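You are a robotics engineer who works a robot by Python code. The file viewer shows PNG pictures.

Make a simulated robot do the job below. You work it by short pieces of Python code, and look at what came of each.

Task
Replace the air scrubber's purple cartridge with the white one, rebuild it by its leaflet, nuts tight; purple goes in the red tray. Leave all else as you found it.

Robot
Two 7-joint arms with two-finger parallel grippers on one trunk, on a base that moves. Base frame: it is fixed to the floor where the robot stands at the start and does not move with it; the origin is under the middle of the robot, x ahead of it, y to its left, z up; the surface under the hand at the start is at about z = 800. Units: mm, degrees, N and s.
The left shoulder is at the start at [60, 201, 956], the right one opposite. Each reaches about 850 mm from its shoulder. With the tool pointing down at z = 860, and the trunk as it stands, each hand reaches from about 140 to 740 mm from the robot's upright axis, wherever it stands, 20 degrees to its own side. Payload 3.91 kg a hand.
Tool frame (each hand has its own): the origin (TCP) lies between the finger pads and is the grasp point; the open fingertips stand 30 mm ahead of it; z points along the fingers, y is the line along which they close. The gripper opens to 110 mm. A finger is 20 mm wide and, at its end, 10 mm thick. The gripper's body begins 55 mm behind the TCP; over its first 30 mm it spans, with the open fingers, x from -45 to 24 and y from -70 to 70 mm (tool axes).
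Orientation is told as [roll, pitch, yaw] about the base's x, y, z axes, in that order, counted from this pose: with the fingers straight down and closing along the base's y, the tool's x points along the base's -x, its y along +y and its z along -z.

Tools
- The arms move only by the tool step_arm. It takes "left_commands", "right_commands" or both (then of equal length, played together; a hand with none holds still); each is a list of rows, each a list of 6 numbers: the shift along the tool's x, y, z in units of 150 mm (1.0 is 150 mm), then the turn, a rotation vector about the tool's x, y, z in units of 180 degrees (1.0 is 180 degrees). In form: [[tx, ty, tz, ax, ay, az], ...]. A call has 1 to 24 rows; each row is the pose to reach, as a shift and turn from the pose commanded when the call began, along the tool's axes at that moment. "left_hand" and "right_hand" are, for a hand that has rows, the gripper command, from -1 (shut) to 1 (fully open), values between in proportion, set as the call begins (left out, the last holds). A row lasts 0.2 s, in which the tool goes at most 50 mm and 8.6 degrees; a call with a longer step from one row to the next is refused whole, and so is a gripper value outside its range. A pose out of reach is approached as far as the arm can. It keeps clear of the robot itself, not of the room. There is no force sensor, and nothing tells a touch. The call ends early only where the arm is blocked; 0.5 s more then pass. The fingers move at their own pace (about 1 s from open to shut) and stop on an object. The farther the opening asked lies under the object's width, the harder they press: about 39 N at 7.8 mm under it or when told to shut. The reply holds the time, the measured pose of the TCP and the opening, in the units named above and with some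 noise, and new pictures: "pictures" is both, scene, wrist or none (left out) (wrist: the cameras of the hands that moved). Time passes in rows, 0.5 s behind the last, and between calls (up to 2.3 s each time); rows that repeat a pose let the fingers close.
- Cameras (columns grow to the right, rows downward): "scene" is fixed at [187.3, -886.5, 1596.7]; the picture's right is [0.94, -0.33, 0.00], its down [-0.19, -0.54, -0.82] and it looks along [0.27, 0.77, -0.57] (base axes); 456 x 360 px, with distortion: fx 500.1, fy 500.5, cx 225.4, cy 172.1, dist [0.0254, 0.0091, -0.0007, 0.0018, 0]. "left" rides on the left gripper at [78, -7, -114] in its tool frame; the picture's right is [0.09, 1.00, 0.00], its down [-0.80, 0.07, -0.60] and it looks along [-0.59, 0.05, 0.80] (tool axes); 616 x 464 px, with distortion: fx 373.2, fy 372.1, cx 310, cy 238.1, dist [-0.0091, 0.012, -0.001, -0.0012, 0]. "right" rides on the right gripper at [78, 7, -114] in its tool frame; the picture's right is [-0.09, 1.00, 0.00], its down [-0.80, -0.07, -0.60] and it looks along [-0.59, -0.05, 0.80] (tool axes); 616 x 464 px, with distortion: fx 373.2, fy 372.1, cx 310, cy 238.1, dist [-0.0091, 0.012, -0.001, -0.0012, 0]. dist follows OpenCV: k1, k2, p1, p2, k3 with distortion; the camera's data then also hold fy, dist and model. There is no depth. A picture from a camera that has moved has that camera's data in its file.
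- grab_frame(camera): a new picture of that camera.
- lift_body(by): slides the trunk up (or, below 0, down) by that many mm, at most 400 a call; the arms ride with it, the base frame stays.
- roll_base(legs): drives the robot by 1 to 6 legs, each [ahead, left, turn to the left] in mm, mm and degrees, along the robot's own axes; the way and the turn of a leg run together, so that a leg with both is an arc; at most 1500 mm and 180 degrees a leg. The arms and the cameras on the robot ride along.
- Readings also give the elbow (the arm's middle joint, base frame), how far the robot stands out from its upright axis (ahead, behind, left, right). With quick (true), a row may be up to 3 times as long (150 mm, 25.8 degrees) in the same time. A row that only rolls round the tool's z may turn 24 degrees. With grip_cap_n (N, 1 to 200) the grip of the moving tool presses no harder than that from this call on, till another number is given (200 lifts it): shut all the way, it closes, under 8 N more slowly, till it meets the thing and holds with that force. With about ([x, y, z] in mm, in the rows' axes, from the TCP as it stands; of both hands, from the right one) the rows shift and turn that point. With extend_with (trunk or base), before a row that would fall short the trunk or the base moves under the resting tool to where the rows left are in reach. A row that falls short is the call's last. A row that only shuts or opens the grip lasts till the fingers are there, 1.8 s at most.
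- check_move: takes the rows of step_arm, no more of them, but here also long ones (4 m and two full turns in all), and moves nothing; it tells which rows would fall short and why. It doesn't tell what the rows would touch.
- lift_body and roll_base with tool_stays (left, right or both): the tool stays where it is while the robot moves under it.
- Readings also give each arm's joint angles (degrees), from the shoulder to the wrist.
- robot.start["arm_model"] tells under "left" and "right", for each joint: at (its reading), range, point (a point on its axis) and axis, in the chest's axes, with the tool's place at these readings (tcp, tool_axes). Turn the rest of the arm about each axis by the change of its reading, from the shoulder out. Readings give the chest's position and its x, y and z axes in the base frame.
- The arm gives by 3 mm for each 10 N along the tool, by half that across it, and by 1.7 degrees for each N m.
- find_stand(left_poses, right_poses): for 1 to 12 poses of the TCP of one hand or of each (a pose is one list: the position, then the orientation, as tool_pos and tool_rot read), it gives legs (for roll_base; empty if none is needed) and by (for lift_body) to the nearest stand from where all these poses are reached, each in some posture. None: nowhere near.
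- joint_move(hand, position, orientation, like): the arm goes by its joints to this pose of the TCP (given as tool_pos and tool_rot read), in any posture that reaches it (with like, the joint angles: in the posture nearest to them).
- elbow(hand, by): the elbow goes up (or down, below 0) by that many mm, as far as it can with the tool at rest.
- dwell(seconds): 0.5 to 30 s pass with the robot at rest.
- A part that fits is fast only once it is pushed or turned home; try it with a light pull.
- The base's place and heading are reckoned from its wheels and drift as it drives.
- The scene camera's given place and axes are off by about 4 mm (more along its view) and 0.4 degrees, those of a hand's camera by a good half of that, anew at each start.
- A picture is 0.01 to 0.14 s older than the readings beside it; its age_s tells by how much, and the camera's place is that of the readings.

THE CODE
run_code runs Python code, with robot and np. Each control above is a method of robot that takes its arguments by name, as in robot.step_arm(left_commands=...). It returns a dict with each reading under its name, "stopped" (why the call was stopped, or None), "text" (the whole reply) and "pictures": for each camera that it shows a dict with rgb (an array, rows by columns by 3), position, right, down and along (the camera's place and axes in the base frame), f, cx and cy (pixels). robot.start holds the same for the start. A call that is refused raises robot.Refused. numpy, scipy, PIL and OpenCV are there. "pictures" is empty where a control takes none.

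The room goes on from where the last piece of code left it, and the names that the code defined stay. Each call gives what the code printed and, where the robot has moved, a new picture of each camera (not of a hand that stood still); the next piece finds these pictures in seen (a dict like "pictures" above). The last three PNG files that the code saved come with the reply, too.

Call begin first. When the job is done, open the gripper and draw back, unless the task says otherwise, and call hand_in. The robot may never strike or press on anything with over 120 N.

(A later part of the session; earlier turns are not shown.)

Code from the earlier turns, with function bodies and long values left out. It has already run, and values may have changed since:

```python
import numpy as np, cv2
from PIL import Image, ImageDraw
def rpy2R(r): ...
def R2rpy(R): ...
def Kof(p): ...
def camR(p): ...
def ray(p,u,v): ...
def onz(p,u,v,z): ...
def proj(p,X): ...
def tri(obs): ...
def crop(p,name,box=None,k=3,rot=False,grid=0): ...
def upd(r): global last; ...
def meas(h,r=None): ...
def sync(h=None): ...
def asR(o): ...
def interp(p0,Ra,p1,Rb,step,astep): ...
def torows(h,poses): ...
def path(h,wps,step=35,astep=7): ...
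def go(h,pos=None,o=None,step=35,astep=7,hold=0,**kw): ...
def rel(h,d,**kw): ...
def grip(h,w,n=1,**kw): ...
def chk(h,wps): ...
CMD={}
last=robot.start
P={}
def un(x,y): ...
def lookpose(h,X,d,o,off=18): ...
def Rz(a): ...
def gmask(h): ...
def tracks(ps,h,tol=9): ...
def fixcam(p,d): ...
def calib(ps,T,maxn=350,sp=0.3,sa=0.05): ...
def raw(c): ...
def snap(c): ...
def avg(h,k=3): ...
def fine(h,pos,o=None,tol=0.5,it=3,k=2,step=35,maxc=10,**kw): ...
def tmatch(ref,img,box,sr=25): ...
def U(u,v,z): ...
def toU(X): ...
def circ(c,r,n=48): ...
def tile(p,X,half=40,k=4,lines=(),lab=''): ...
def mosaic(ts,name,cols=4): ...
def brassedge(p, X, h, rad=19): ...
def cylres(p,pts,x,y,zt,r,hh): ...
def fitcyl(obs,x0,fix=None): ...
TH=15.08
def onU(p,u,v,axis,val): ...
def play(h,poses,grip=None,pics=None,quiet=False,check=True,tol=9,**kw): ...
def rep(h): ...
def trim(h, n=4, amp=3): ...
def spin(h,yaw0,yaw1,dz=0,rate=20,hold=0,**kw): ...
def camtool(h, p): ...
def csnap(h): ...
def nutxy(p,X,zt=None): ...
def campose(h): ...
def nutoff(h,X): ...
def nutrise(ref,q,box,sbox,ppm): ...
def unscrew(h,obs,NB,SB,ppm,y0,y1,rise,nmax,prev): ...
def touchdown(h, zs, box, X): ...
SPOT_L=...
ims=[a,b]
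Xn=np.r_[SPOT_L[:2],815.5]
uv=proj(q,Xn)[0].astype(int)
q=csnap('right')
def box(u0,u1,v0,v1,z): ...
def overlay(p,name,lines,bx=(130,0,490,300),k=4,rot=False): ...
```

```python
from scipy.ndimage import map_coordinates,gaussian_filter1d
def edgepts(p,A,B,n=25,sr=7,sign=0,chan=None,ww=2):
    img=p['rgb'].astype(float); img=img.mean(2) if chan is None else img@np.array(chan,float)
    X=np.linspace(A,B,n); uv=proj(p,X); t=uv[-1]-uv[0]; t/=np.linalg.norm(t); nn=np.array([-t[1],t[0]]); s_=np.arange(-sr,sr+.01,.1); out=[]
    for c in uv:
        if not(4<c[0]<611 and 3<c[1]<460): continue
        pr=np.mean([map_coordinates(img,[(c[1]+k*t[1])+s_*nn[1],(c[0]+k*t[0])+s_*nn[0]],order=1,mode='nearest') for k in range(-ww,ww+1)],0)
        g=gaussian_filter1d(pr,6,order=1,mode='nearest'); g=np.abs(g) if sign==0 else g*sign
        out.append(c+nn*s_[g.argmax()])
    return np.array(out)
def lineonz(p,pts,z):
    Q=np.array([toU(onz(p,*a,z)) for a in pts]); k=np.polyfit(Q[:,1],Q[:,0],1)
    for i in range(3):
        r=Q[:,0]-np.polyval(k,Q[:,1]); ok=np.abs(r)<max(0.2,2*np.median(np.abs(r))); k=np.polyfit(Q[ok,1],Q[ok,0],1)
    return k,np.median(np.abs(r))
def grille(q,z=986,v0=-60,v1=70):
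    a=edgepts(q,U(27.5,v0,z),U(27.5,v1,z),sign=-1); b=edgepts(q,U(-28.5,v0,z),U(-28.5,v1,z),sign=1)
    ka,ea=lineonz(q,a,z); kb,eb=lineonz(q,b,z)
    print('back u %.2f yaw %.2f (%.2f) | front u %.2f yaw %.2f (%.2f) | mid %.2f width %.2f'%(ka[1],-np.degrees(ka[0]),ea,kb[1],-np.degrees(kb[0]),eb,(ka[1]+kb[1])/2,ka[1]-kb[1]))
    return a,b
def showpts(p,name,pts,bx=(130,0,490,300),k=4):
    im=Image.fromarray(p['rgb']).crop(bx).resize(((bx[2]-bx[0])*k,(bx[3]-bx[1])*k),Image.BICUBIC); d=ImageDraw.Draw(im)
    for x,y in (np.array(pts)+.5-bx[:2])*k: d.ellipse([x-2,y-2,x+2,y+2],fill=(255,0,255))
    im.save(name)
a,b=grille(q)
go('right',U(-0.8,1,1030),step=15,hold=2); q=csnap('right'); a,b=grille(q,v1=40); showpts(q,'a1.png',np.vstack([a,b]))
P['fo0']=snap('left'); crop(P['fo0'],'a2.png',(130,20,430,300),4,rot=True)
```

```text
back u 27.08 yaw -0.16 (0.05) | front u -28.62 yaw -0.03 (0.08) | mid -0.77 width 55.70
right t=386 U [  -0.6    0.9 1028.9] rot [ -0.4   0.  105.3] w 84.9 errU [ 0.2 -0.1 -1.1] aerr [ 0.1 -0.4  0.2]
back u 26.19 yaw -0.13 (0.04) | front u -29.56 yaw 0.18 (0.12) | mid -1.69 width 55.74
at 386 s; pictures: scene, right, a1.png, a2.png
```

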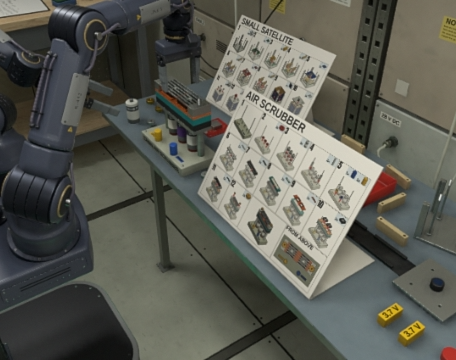

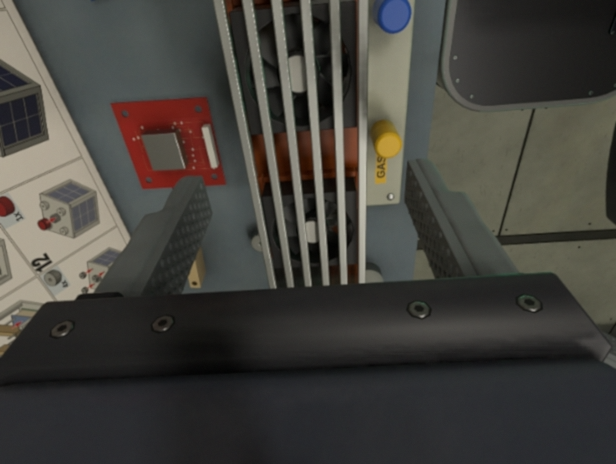

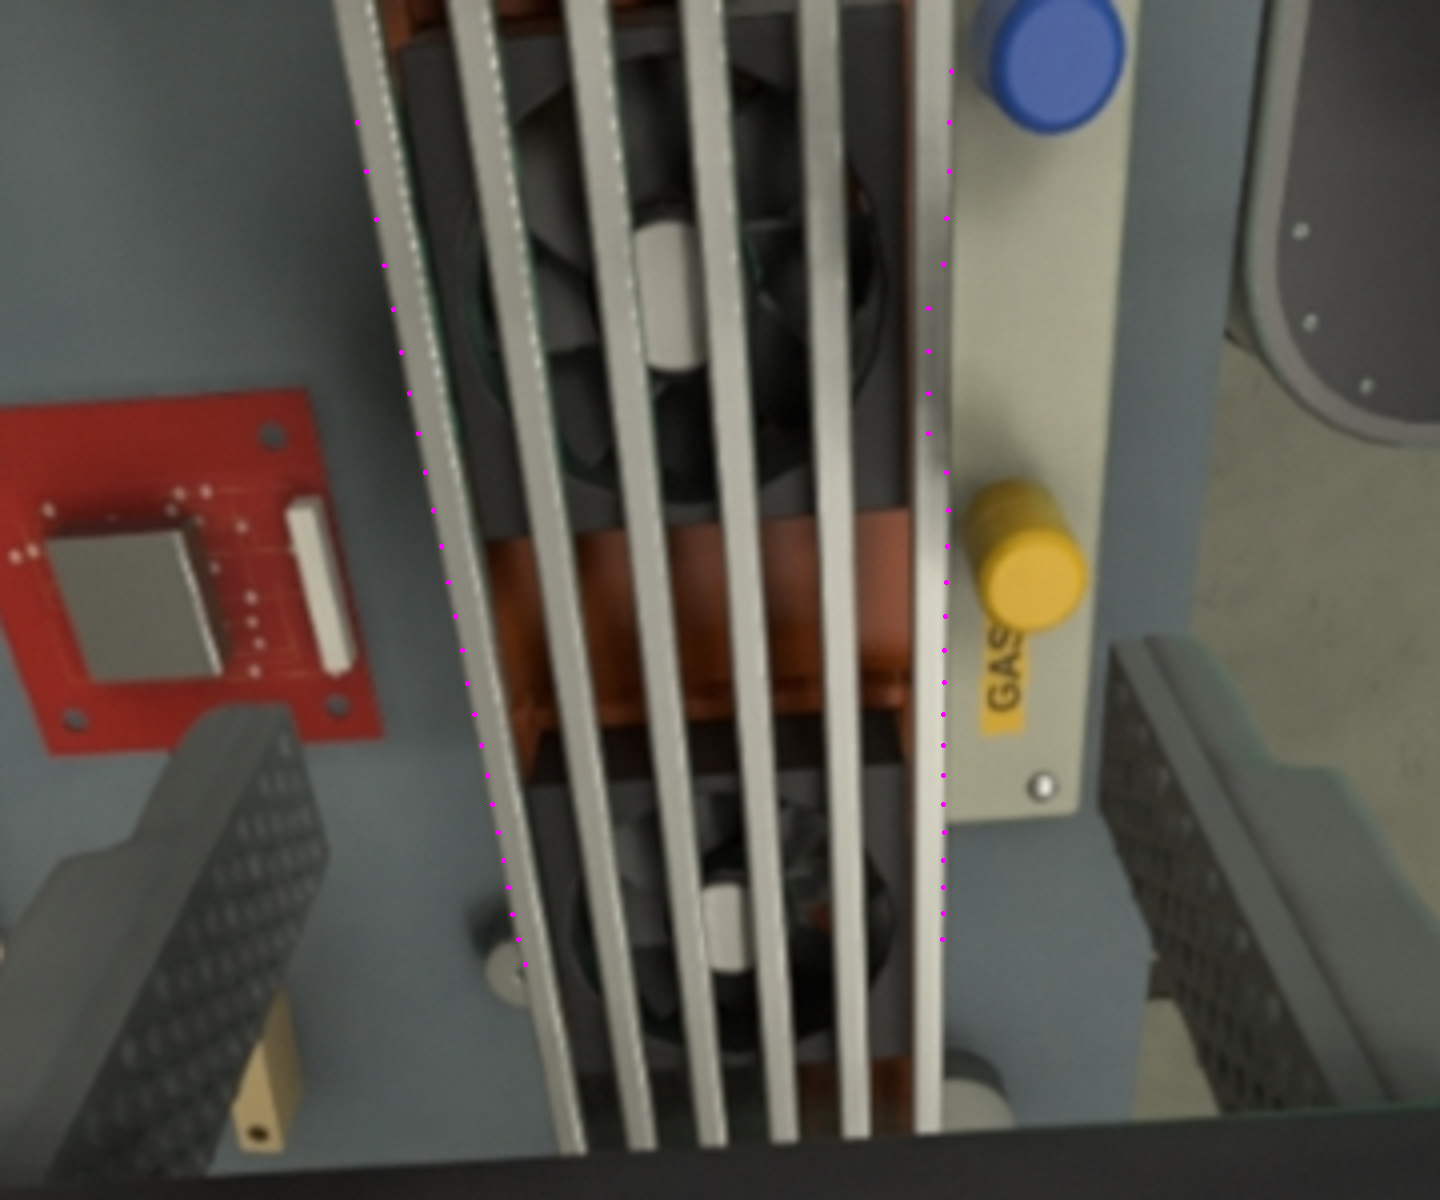

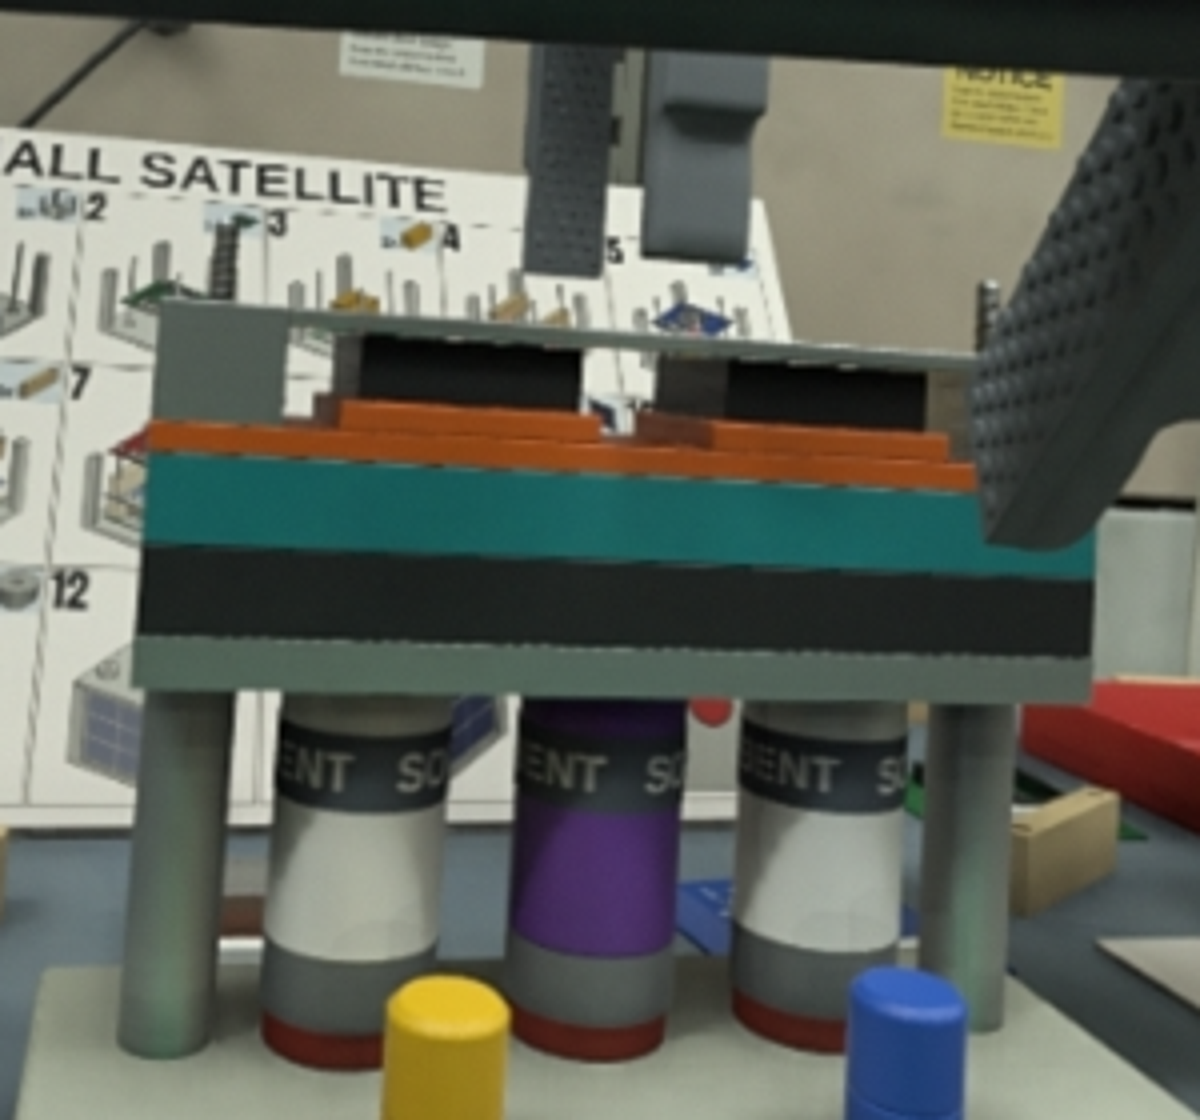

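```python
grip('right',72,quiet=True)
go('right',U(-1.7,1,975),step=12,hold=1); q=csnap('right'); a,b=grille(q,v0=-62,v1=-5)
go('right',U(-1.7,1,944),step=8,hold=2); q=csnap('right'); a,b=grille(q,v0=-65,v1=-25)
P['fo1']=snap('left'); f=P['fo1']
def uline(a,b): return np.array([U(*a),U(*b)])
_=overlay(f,'a2.png',[uline((-28,0,900),(-28,0,990)),uline((-28,-104,908.5),(-28,104,908.5))],bx=(130,60,430,290),k=5,rot=True)
```

```text
right t=389 U [  0.5  -0.2 973.6] rot [ -0.1   0.2 105.2] w 71.9 errU [ 2.2 -1.2 -1.4] aerr [-0.2 -0.1  0.1]
back u 25.66 yaw 0.00 (0.07) | front u -26.91 yaw -2.61 (0.61) | mid -0.62 width 52.57
right t=390 U [ -0.3   0.3 943.5] rot [ -0.1   0.1 105.2] w 71.9 errU [ 1.4 -0.7 -0.5] aerr [-0.1 -0.1  0.1]
back u 28.75 yaw -2.48 (0.29) | front u -28.84 yaw -0.29 (0.06) | mid -0.05 width 57.59
at 390 s; pictures: scene, right, a2.png
```

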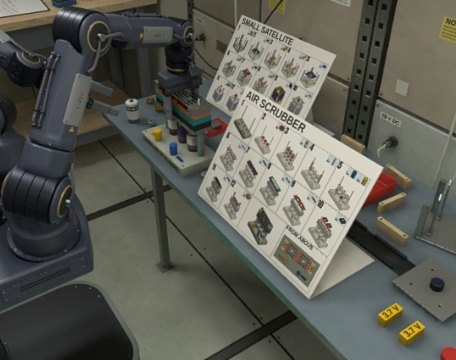

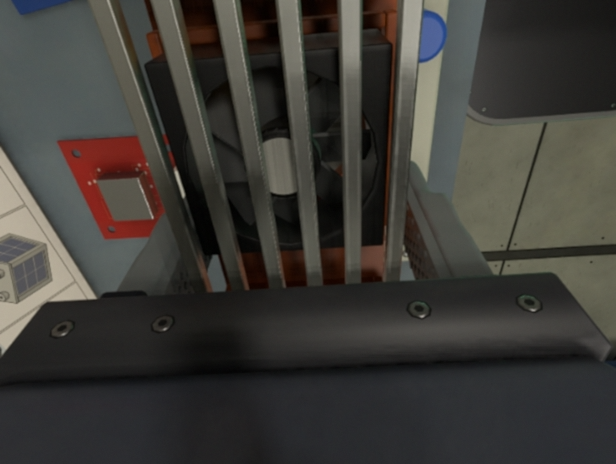

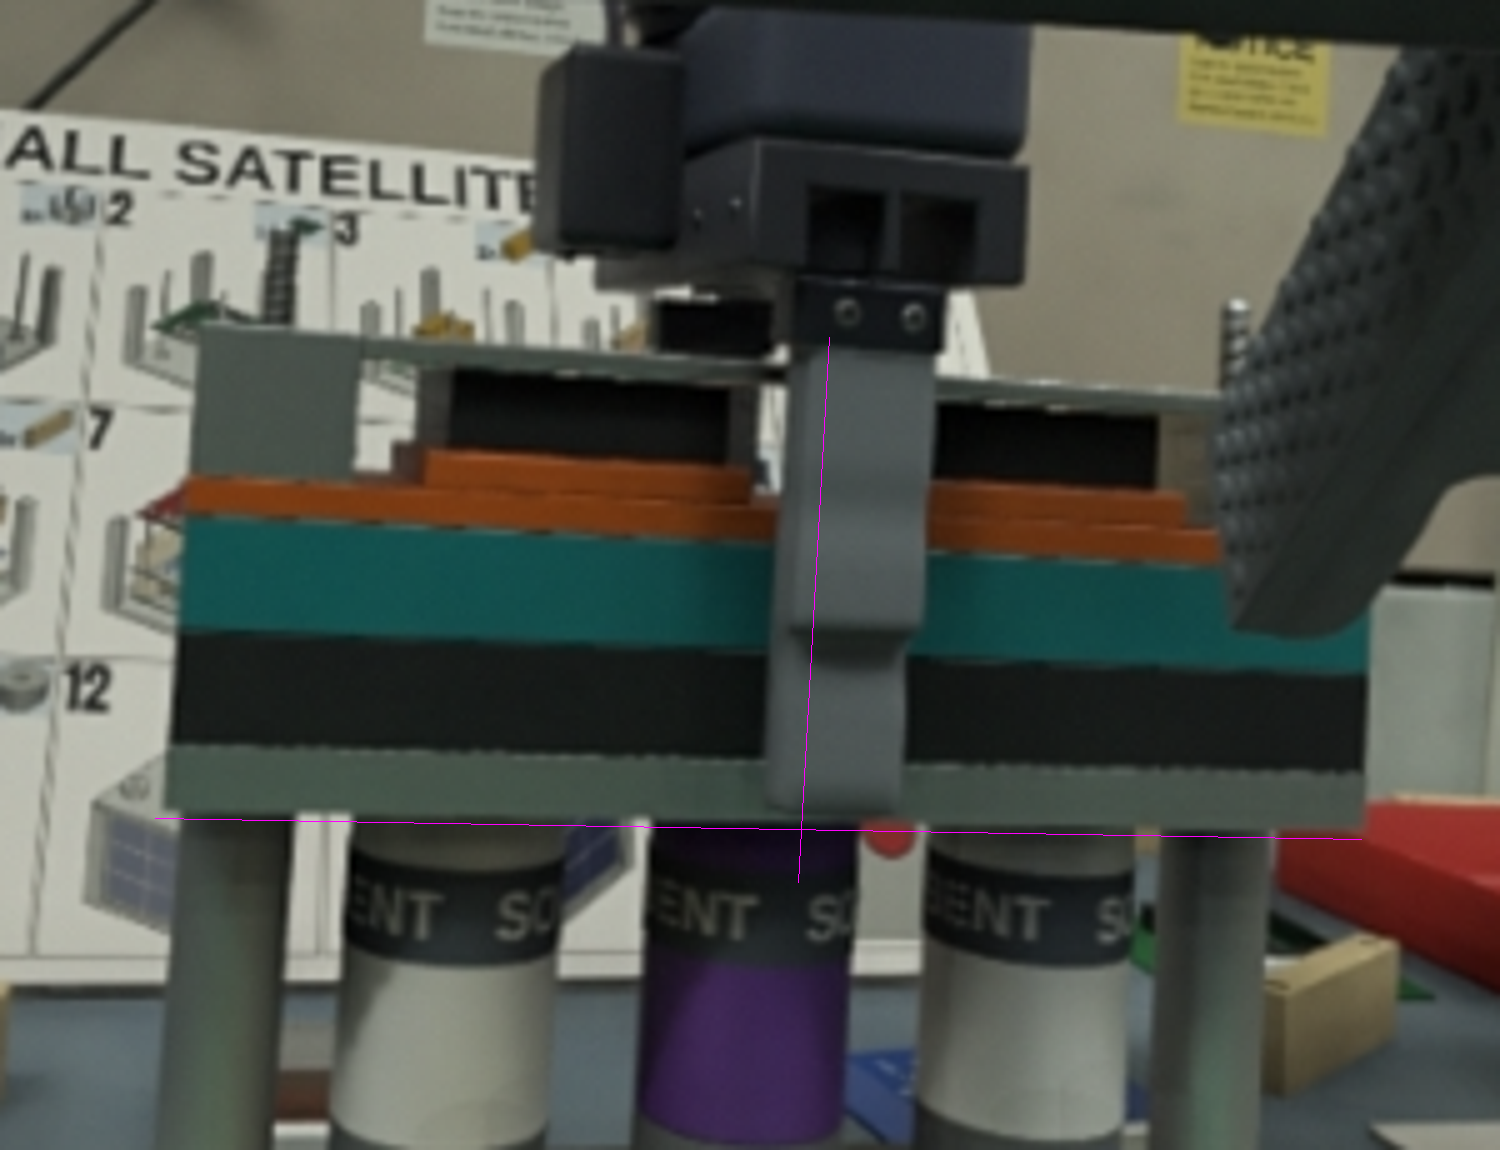

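```python
go('right',U(-1.5,1,940.5),step=3,hold=2)
g0=csnap('right'); f0=snap('left')
grip('right',0,n=2,grip_cap_n=10); g1=csnap('right')
grip('right',0,n=3,grip_cap_n=200); g2=csnap('right'); f1=snap('left')
for g in(g1,g2): print('bars',tmatch(g0['rgb'],g['rgb'],(200,10,380,110),15),'board',tmatch(g0['rgb'],g['rgb'],(56,135,125,215),10))
P['gs']=g2; P['fs']=f1; STK=(CMD['right'][0].copy(),CMD['right'][1].copy())
crop(f1,'a2.png',(130,60,430,290),5,rot=True);
```

```text
right t=391 U [ -0.3  -0.4 939. ] rot [ -0.1   0.2 105.2] w 71.9 errU [ 1.2 -1.4 -1.5] aerr [-0.2 -0.1  0.1]
right t=393 U [  0.3  -0.1 938.7] rot [ -0.2   0.1 105.1] w 55.8 errU [ 1.8 -1.1 -1.8] aerr [-0.  -0.2  0. ]
right t=394 U [  0.3  -0.1 938.7] rot [ -0.2   0.1 105.1] w 55.8 errU [ 1.8 -1.1 -1.8] aerr [-0.  -0.2  0. ]
bars (array([ 5.7, -1.3]), np.float32(0.98745054)) board (array([ 0.8, -0.6]), np.float32(0.99195886))
bars (array([ 5.2, -2.7]), np.float32(0.9891412)) board (array([ 0.8, -0.6]), np.float32(0.989963))
at 394 s; pictures: scene, right, a2.png
```

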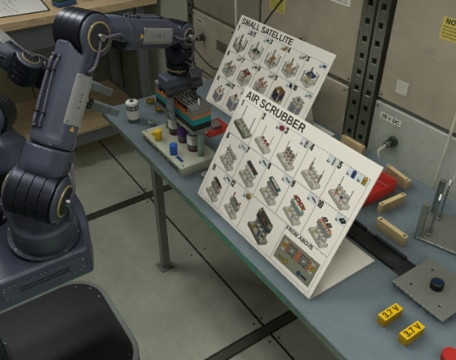

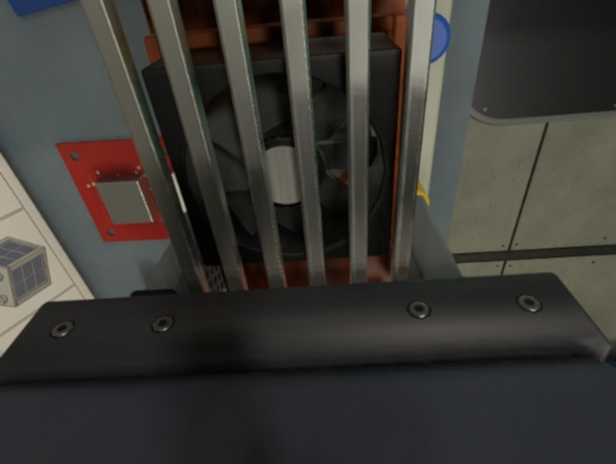

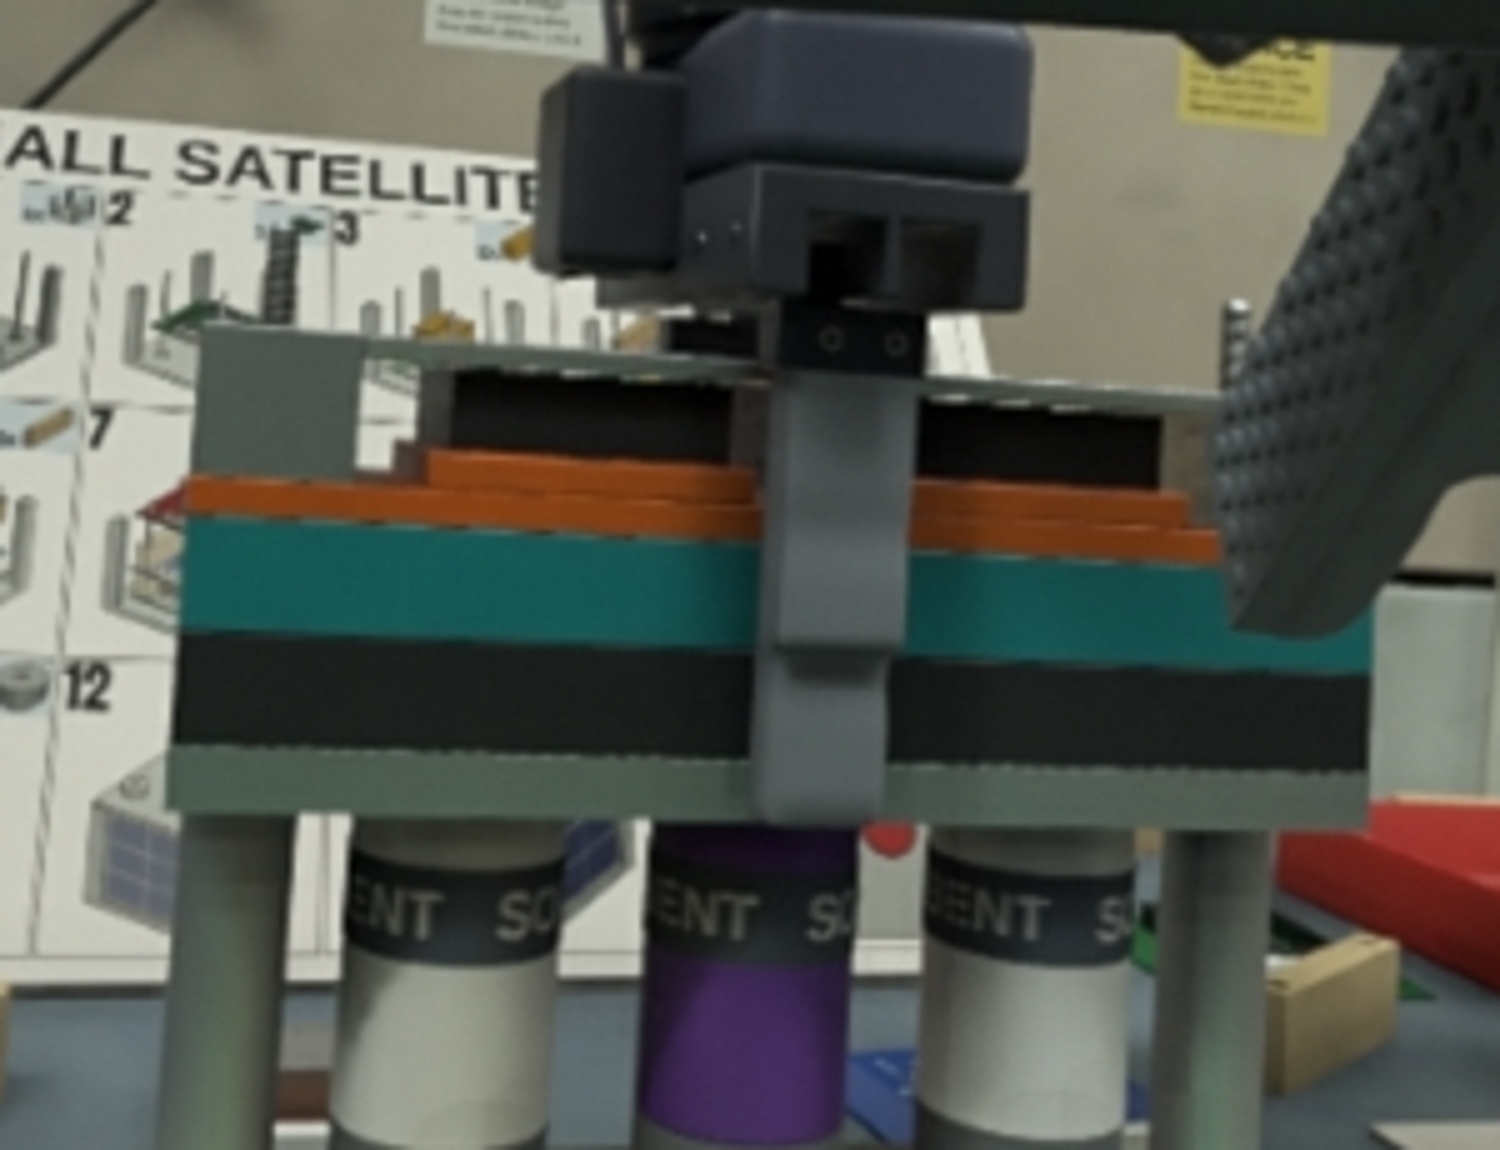

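```python
rel('right',U(1.2,0,0)-U(0,0,0),hold=1); g3=csnap('right'); P['gs']=g3; P['fs']=snap('left'); STK=(CMD['right'][0].copy(),CMD['right'][1].copy())
print('board',tmatch(g0['rgb'],g3['rgb'],(56,135,125,215),10))
rel('right',[0,0,15],step=2.5,hold=2); g=csnap('right'); f=snap('left')
print('bars',tmatch(g3['rgb'],g['rgb'],(200,10,380,250),15),'base',tmatch(P['fs']['rgb'],f['rgb'],(170,4,410,100),10))
LIFT={15:(g,f)}
crop(f,'a2.png',(130,20,430,290),5,rot=True);
```

```text
right t=395 U [  0.2  -0.7 940.3] rot [ -0.1   0.1 105.1] w 55.8 errU [ 0.5 -1.7 -0.2] aerr [-0.1 -0.1  0. ]
board (array([ 0.8, -0.5]), np.float32(0.98662233))
right t=397 U [  0.9   0.6 955.7] rot [ -0.2   0.1 105.1] w 55.8 errU [ 1.2 -0.4  0.2] aerr [-0.  -0.2  0. ]
bars (array([-0.1,  0. ]), np.float32(0.9828625)) base (array([0. , 0.1]), np.float32(0.9853811))
at 397 s; pictures: scene, right, a2.png
```

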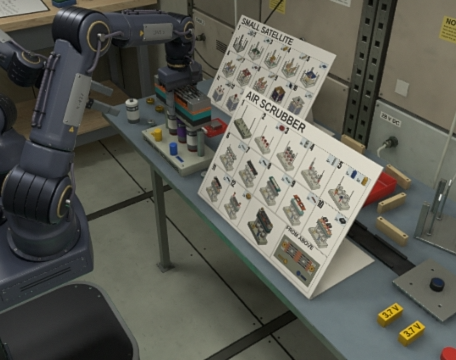

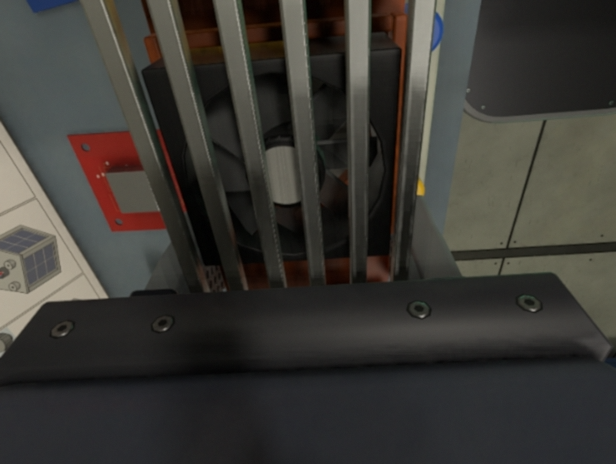

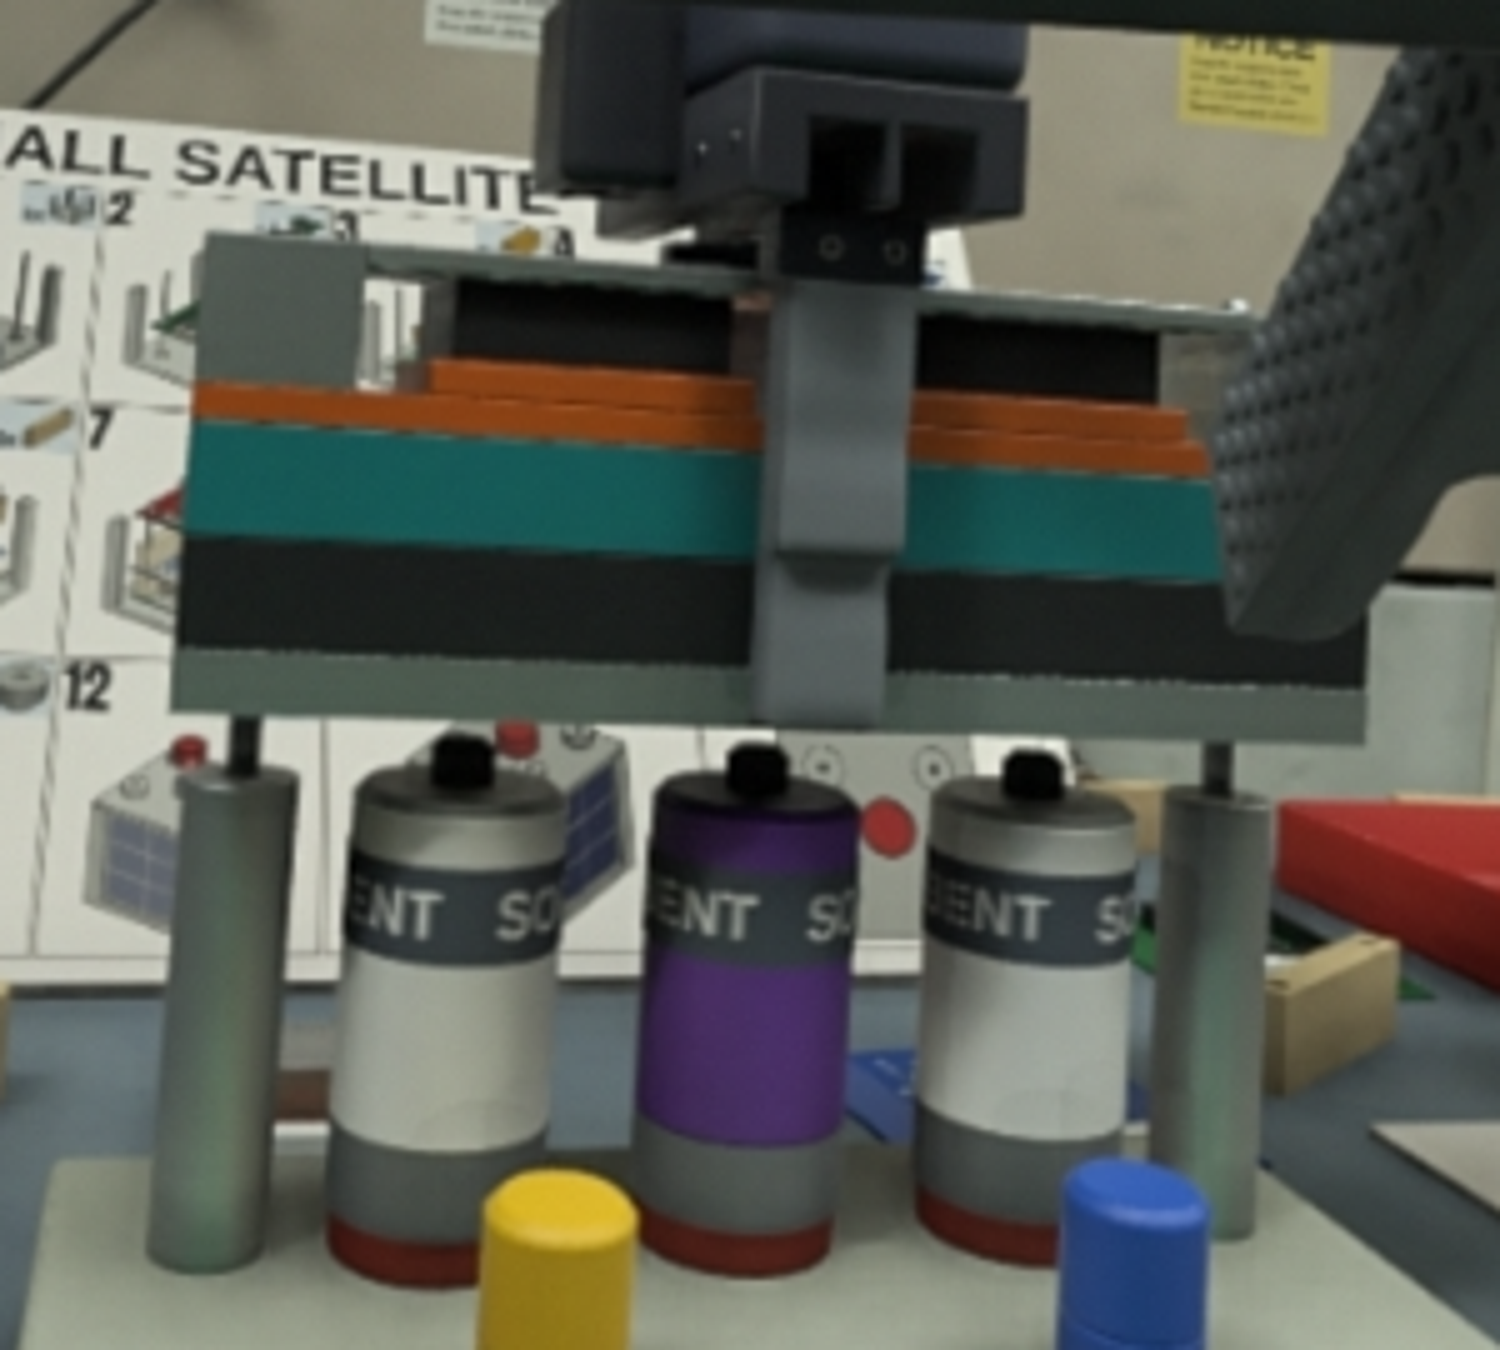

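```python
go('left',U(-190,68,1000),[0,-58,TH-18],hold=2,quiet=True); OBSF=(CMD['left'][0].copy(),CMD['left'][1].copy())
fb=snap('left'); P['fb']=fb
for hgt in (40,65,86):
    go('right',STK[0]+[0,0,hgt],step=4,hold=2); g=csnap('right'); f=snap('left'); LIFT[hgt]=(g,f)
    print('bars',tmatch(g3['rgb'],g['rgb'],(200,10,380,250),15),'base',tmatch(fb['rgb'],f['rgb'],(185,4,420,85),10))
mosaic([np.array(crop(LIFT[k][1],'t.jpg',(150,20,450,290),3.2,rot=True)) for k in(40,86)],'a2.png',2)
```

```text
right t=399 U [ -0.   -0.9 981.5] rot [ -0.1   0.1 105.1] w 55.8 errU [ 0.3 -1.9  1. ] aerr [-0.1 -0.1  0. ]
bars (array([-0.1,  0. ]), np.float32(0.97796077)) base (array([-0. ,  0.2]), np.float32(0.98219496))
right t=402 U [  -0.8    0.8 1005.4] rot [ -0.2   0.1 105.1] w 55.8 errU [-0.5 -0.2 -0.1] aerr [-0.  -0.2  0. ]
bars (array([-0.1,  0.1]), np.float32(0.975436)) base (array([-0. ,  0.3]), np.float32(0.97592807))
right t=403 U [  -1.6    1.  1026.4] rot [ -0.2   0.1 105.1] w 55.8 errU [-1.3  0.  -0.1] aerr [-0.  -0.2  0. ]
bars (array([-0.1,  0.1]), np.float32(0.97249514)) base (array([-0.1,  0.3]), np.float32(0.9740212))
at 403 s; pictures: scene, right, left, a2.png
```

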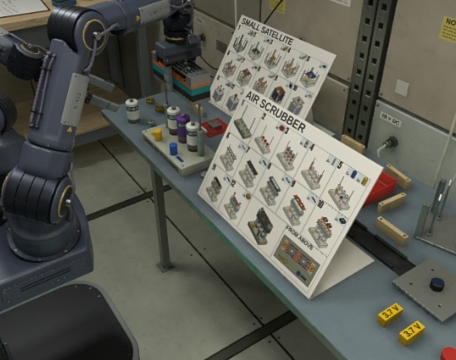

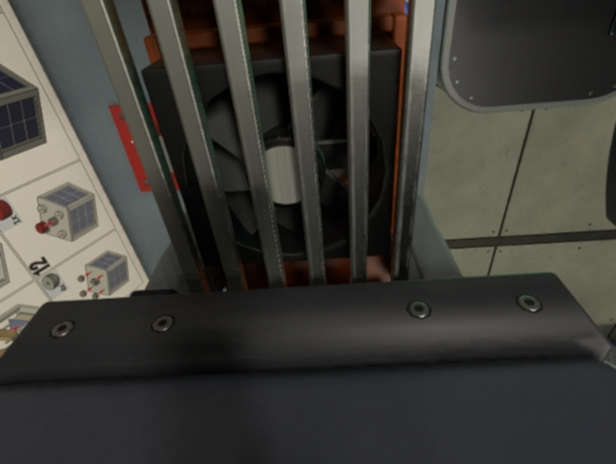

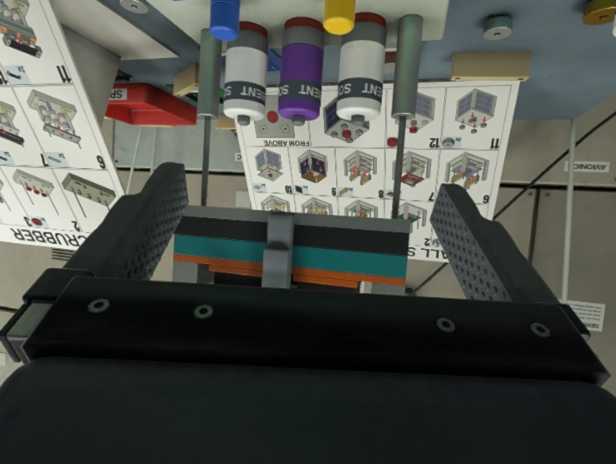

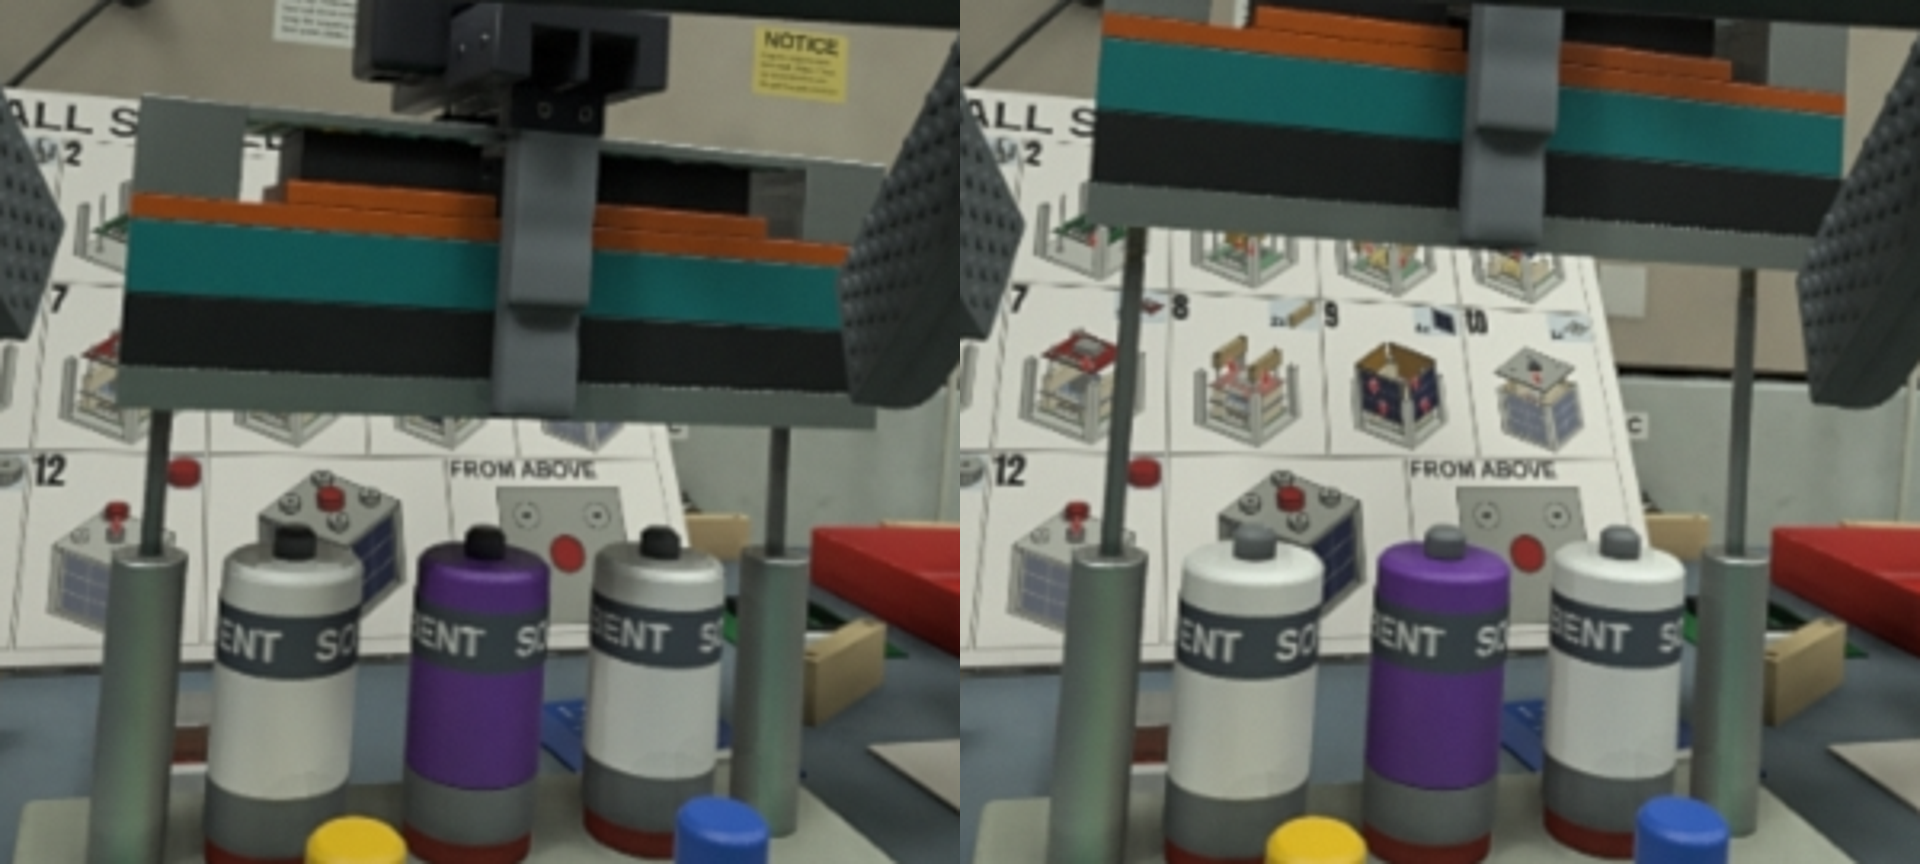

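```python
for hgt in (91,98,115):
    go('right',STK[0]+[0,0,hgt],step=3,hold=2); g=csnap('right'); f=snap('left'); LIFT[hgt]=(g,f)
    print('bars',tmatch(g3['rgb'],g['rgb'],(200,10,380,250),15),'base',tmatch(fb['rgb'],f['rgb'],(185,4,420,85),10))
JR=last['right_joint angles']; print(JR)
mosaic([np.array(crop(LIFT[k][1],'t.jpg',(150,120,450,290),3.2,rot=True)) for k in(91,98,115)],'a2.png',2)
```

```text
right t=404 U [  -0.6    0.9 1031.2] rot [ -0.2   0.1 105.1] w 55.8 errU [-0.3 -0.1 -0.3] aerr [-0.  -0.2  0. ]
bars (array([-0.1,  0.1]), np.float32(0.9713242)) base (array([-0.1,  0.3]), np.float32(0.97404414))
right t=405 U [  -0.1    1.4 1036.1] rot [ -0.2   0.1 105.1] w 55.8 errU [ 0.2  0.4 -2.4] aerr [-0.  -0.2  0. ]
bars (array([-0.1,  0.1]), np.float32(0.97070813)) base (array([-0.1,  0.2]), np.float32(0.973834))
right t=407 U [   0.7    1.7 1056.6] rot [ -0.2   0.1 105.1] w 55.8 errU [1.  0.7 1.1] aerr [-0.  -0.2  0. ]
bars (array([-0.1,  0.1]), np.float32(0.9670137)) base (array([-0. ,  0.3]), np.float32(0.97306114))
[-45.4, 44.7, -28.5, 53.6, 1.2, 93.2, -67.3]
at 407 s; pictures: scene, right, a2.png
```

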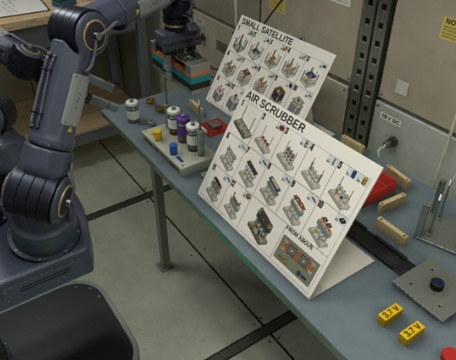

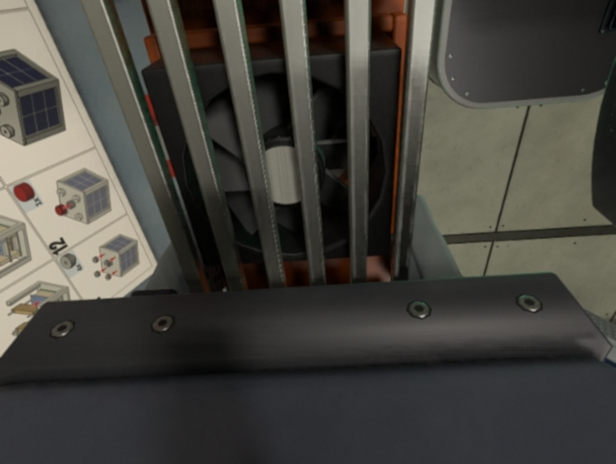

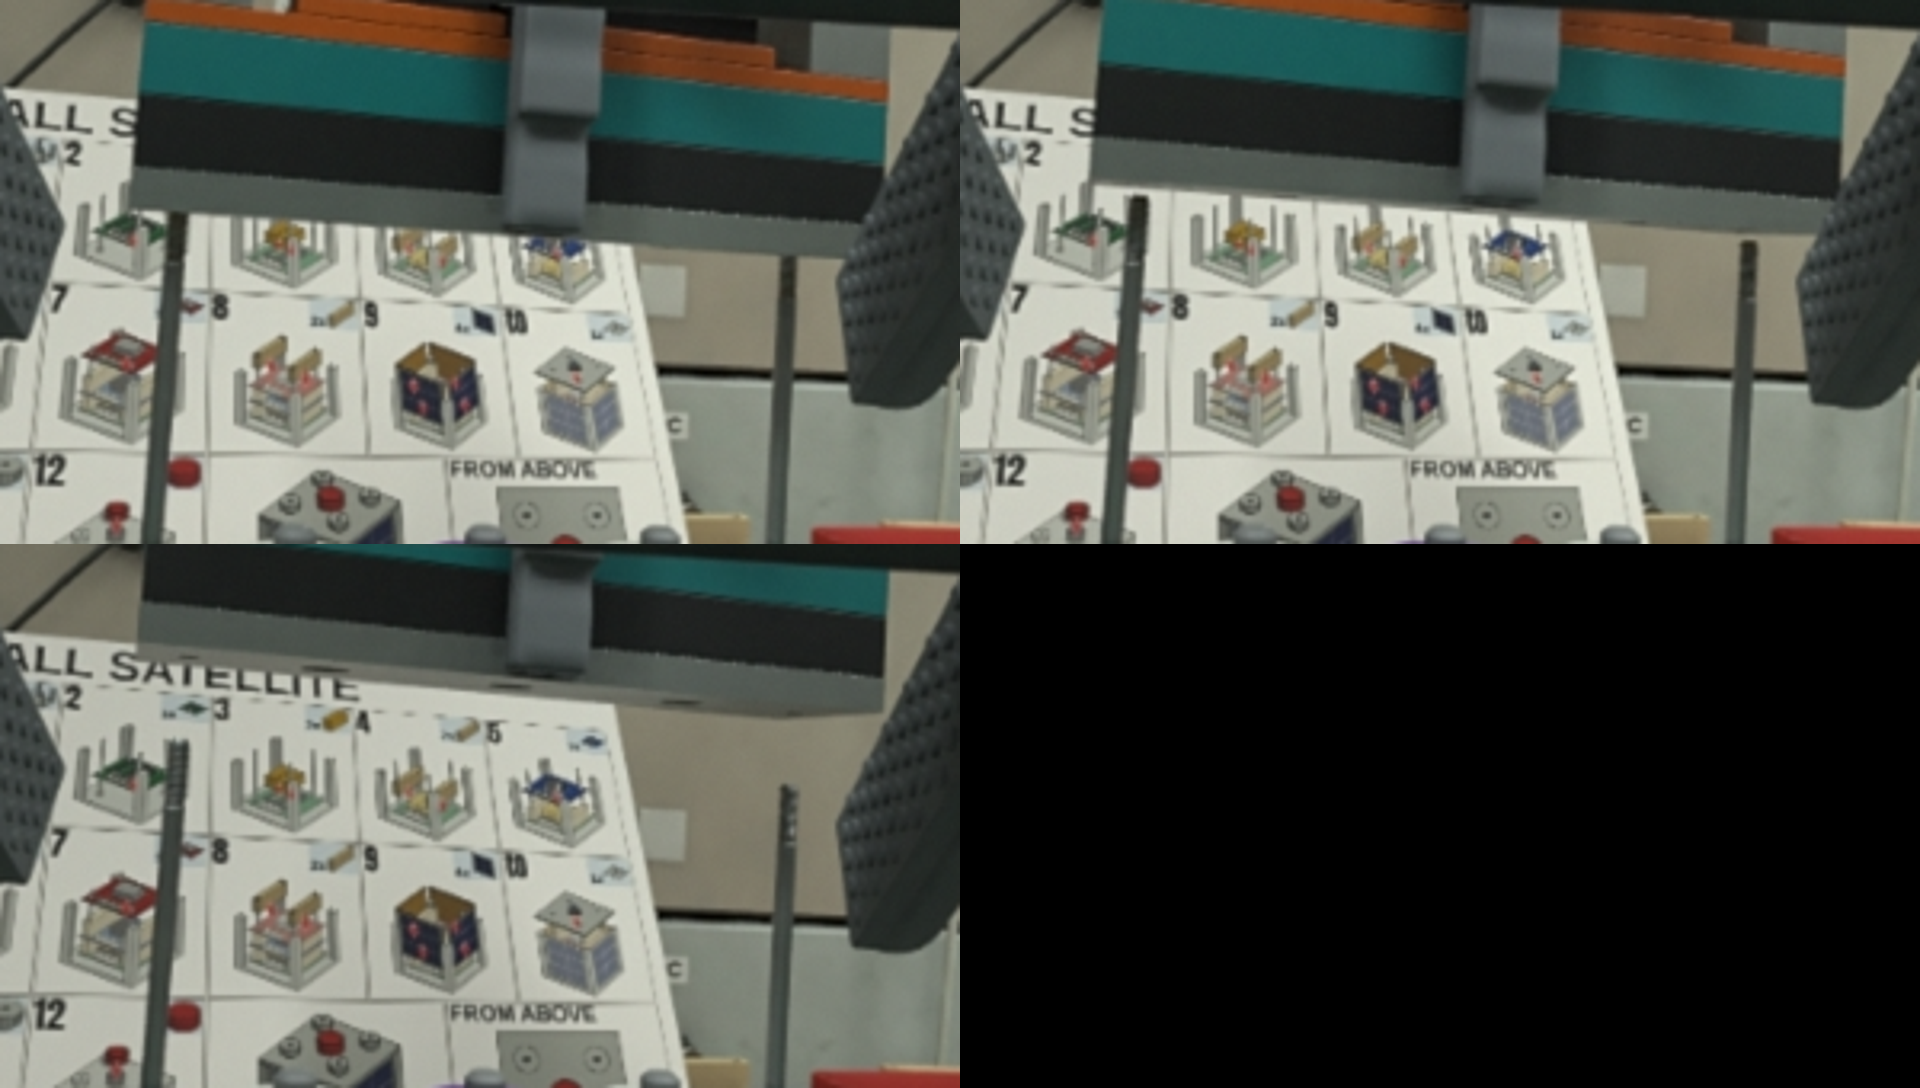

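```python
zt=CMD['right'][0][2]
def ease(h,wps,step=14):
    p,R=CMD[h]; pts=np.array([p]+list(wps)); L=np.r_[0,np.cumsum(np.linalg.norm(np.diff(pts,axis=0),axis=1))]
    n=int(np.ceil(L[-1]*1.5/step)); s_=np.linspace(0,1,n+1)[1:]; s_=L[-1]*(3*s_**2-2*s_**3)
    return [(np.array([np.interp(x,L,pts[:,k]) for k in range(3)]),R) for x in s_]
play('right',ease('right',[U(-45,-60,zt),U(-80,-130,zt),U(-85,-235,zt)],step=20))
print('bars',tmatch(g3['rgb'],raw('right')['rgb'],(200,10,380,250),15))
go('left',U(-150,100,1075),[0,-25,TH-30],quiet=True)
grip('left',54,quiet=True)
YC=TH-55
go('left',U(0,0,1060),[0,0,YC],hold=1); print(last['left_joint angles']); pa=snap('left')
go('left',U(0,0,990),step=20,hold=1); trim('left'); pb=csnap('left')
mosaic([tile(x,U(0,0,910),half=70,k=5,lines=[circ(U(0,0,906),19),circ(U(0,0,916),5),circ(U(0,0,836),19)]) for x in(pa,pb)],'a1.png',2)
```

```text
right t=412 U [ -84.1 -234.9 1055.8] rot [ -0.2   0.1 105.1] w 55.8 errU [0.9 0.1 0.3] aerr [-0.  -0.2  0. ]
bars (array([-0.1,  0.2]), np.float32(0.94681895))
left t=417 U [   2.     1.  1059.8] rot [  0.   -0.2 -40.2] w 54.3 errU [ 2.   1.  -0.2] aerr [-0.1 -0.2 -0.3]
[-32.0, 43.3, 2.3, 51.8, -18.4, 95.9, -21.6]
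left t=418 U [ -1.4   2.6 991.8] rot [  0.   -0.2 -40.2] w 54.3 errU [-1.4  2.6  1.8] aerr [-0.1 -0.2 -0.3]
trim left [-1.6  1.8 -0.4] [-0.11, -0.17, -0.28]
at 421 s; pictures: scene, right, left, a1.png
```

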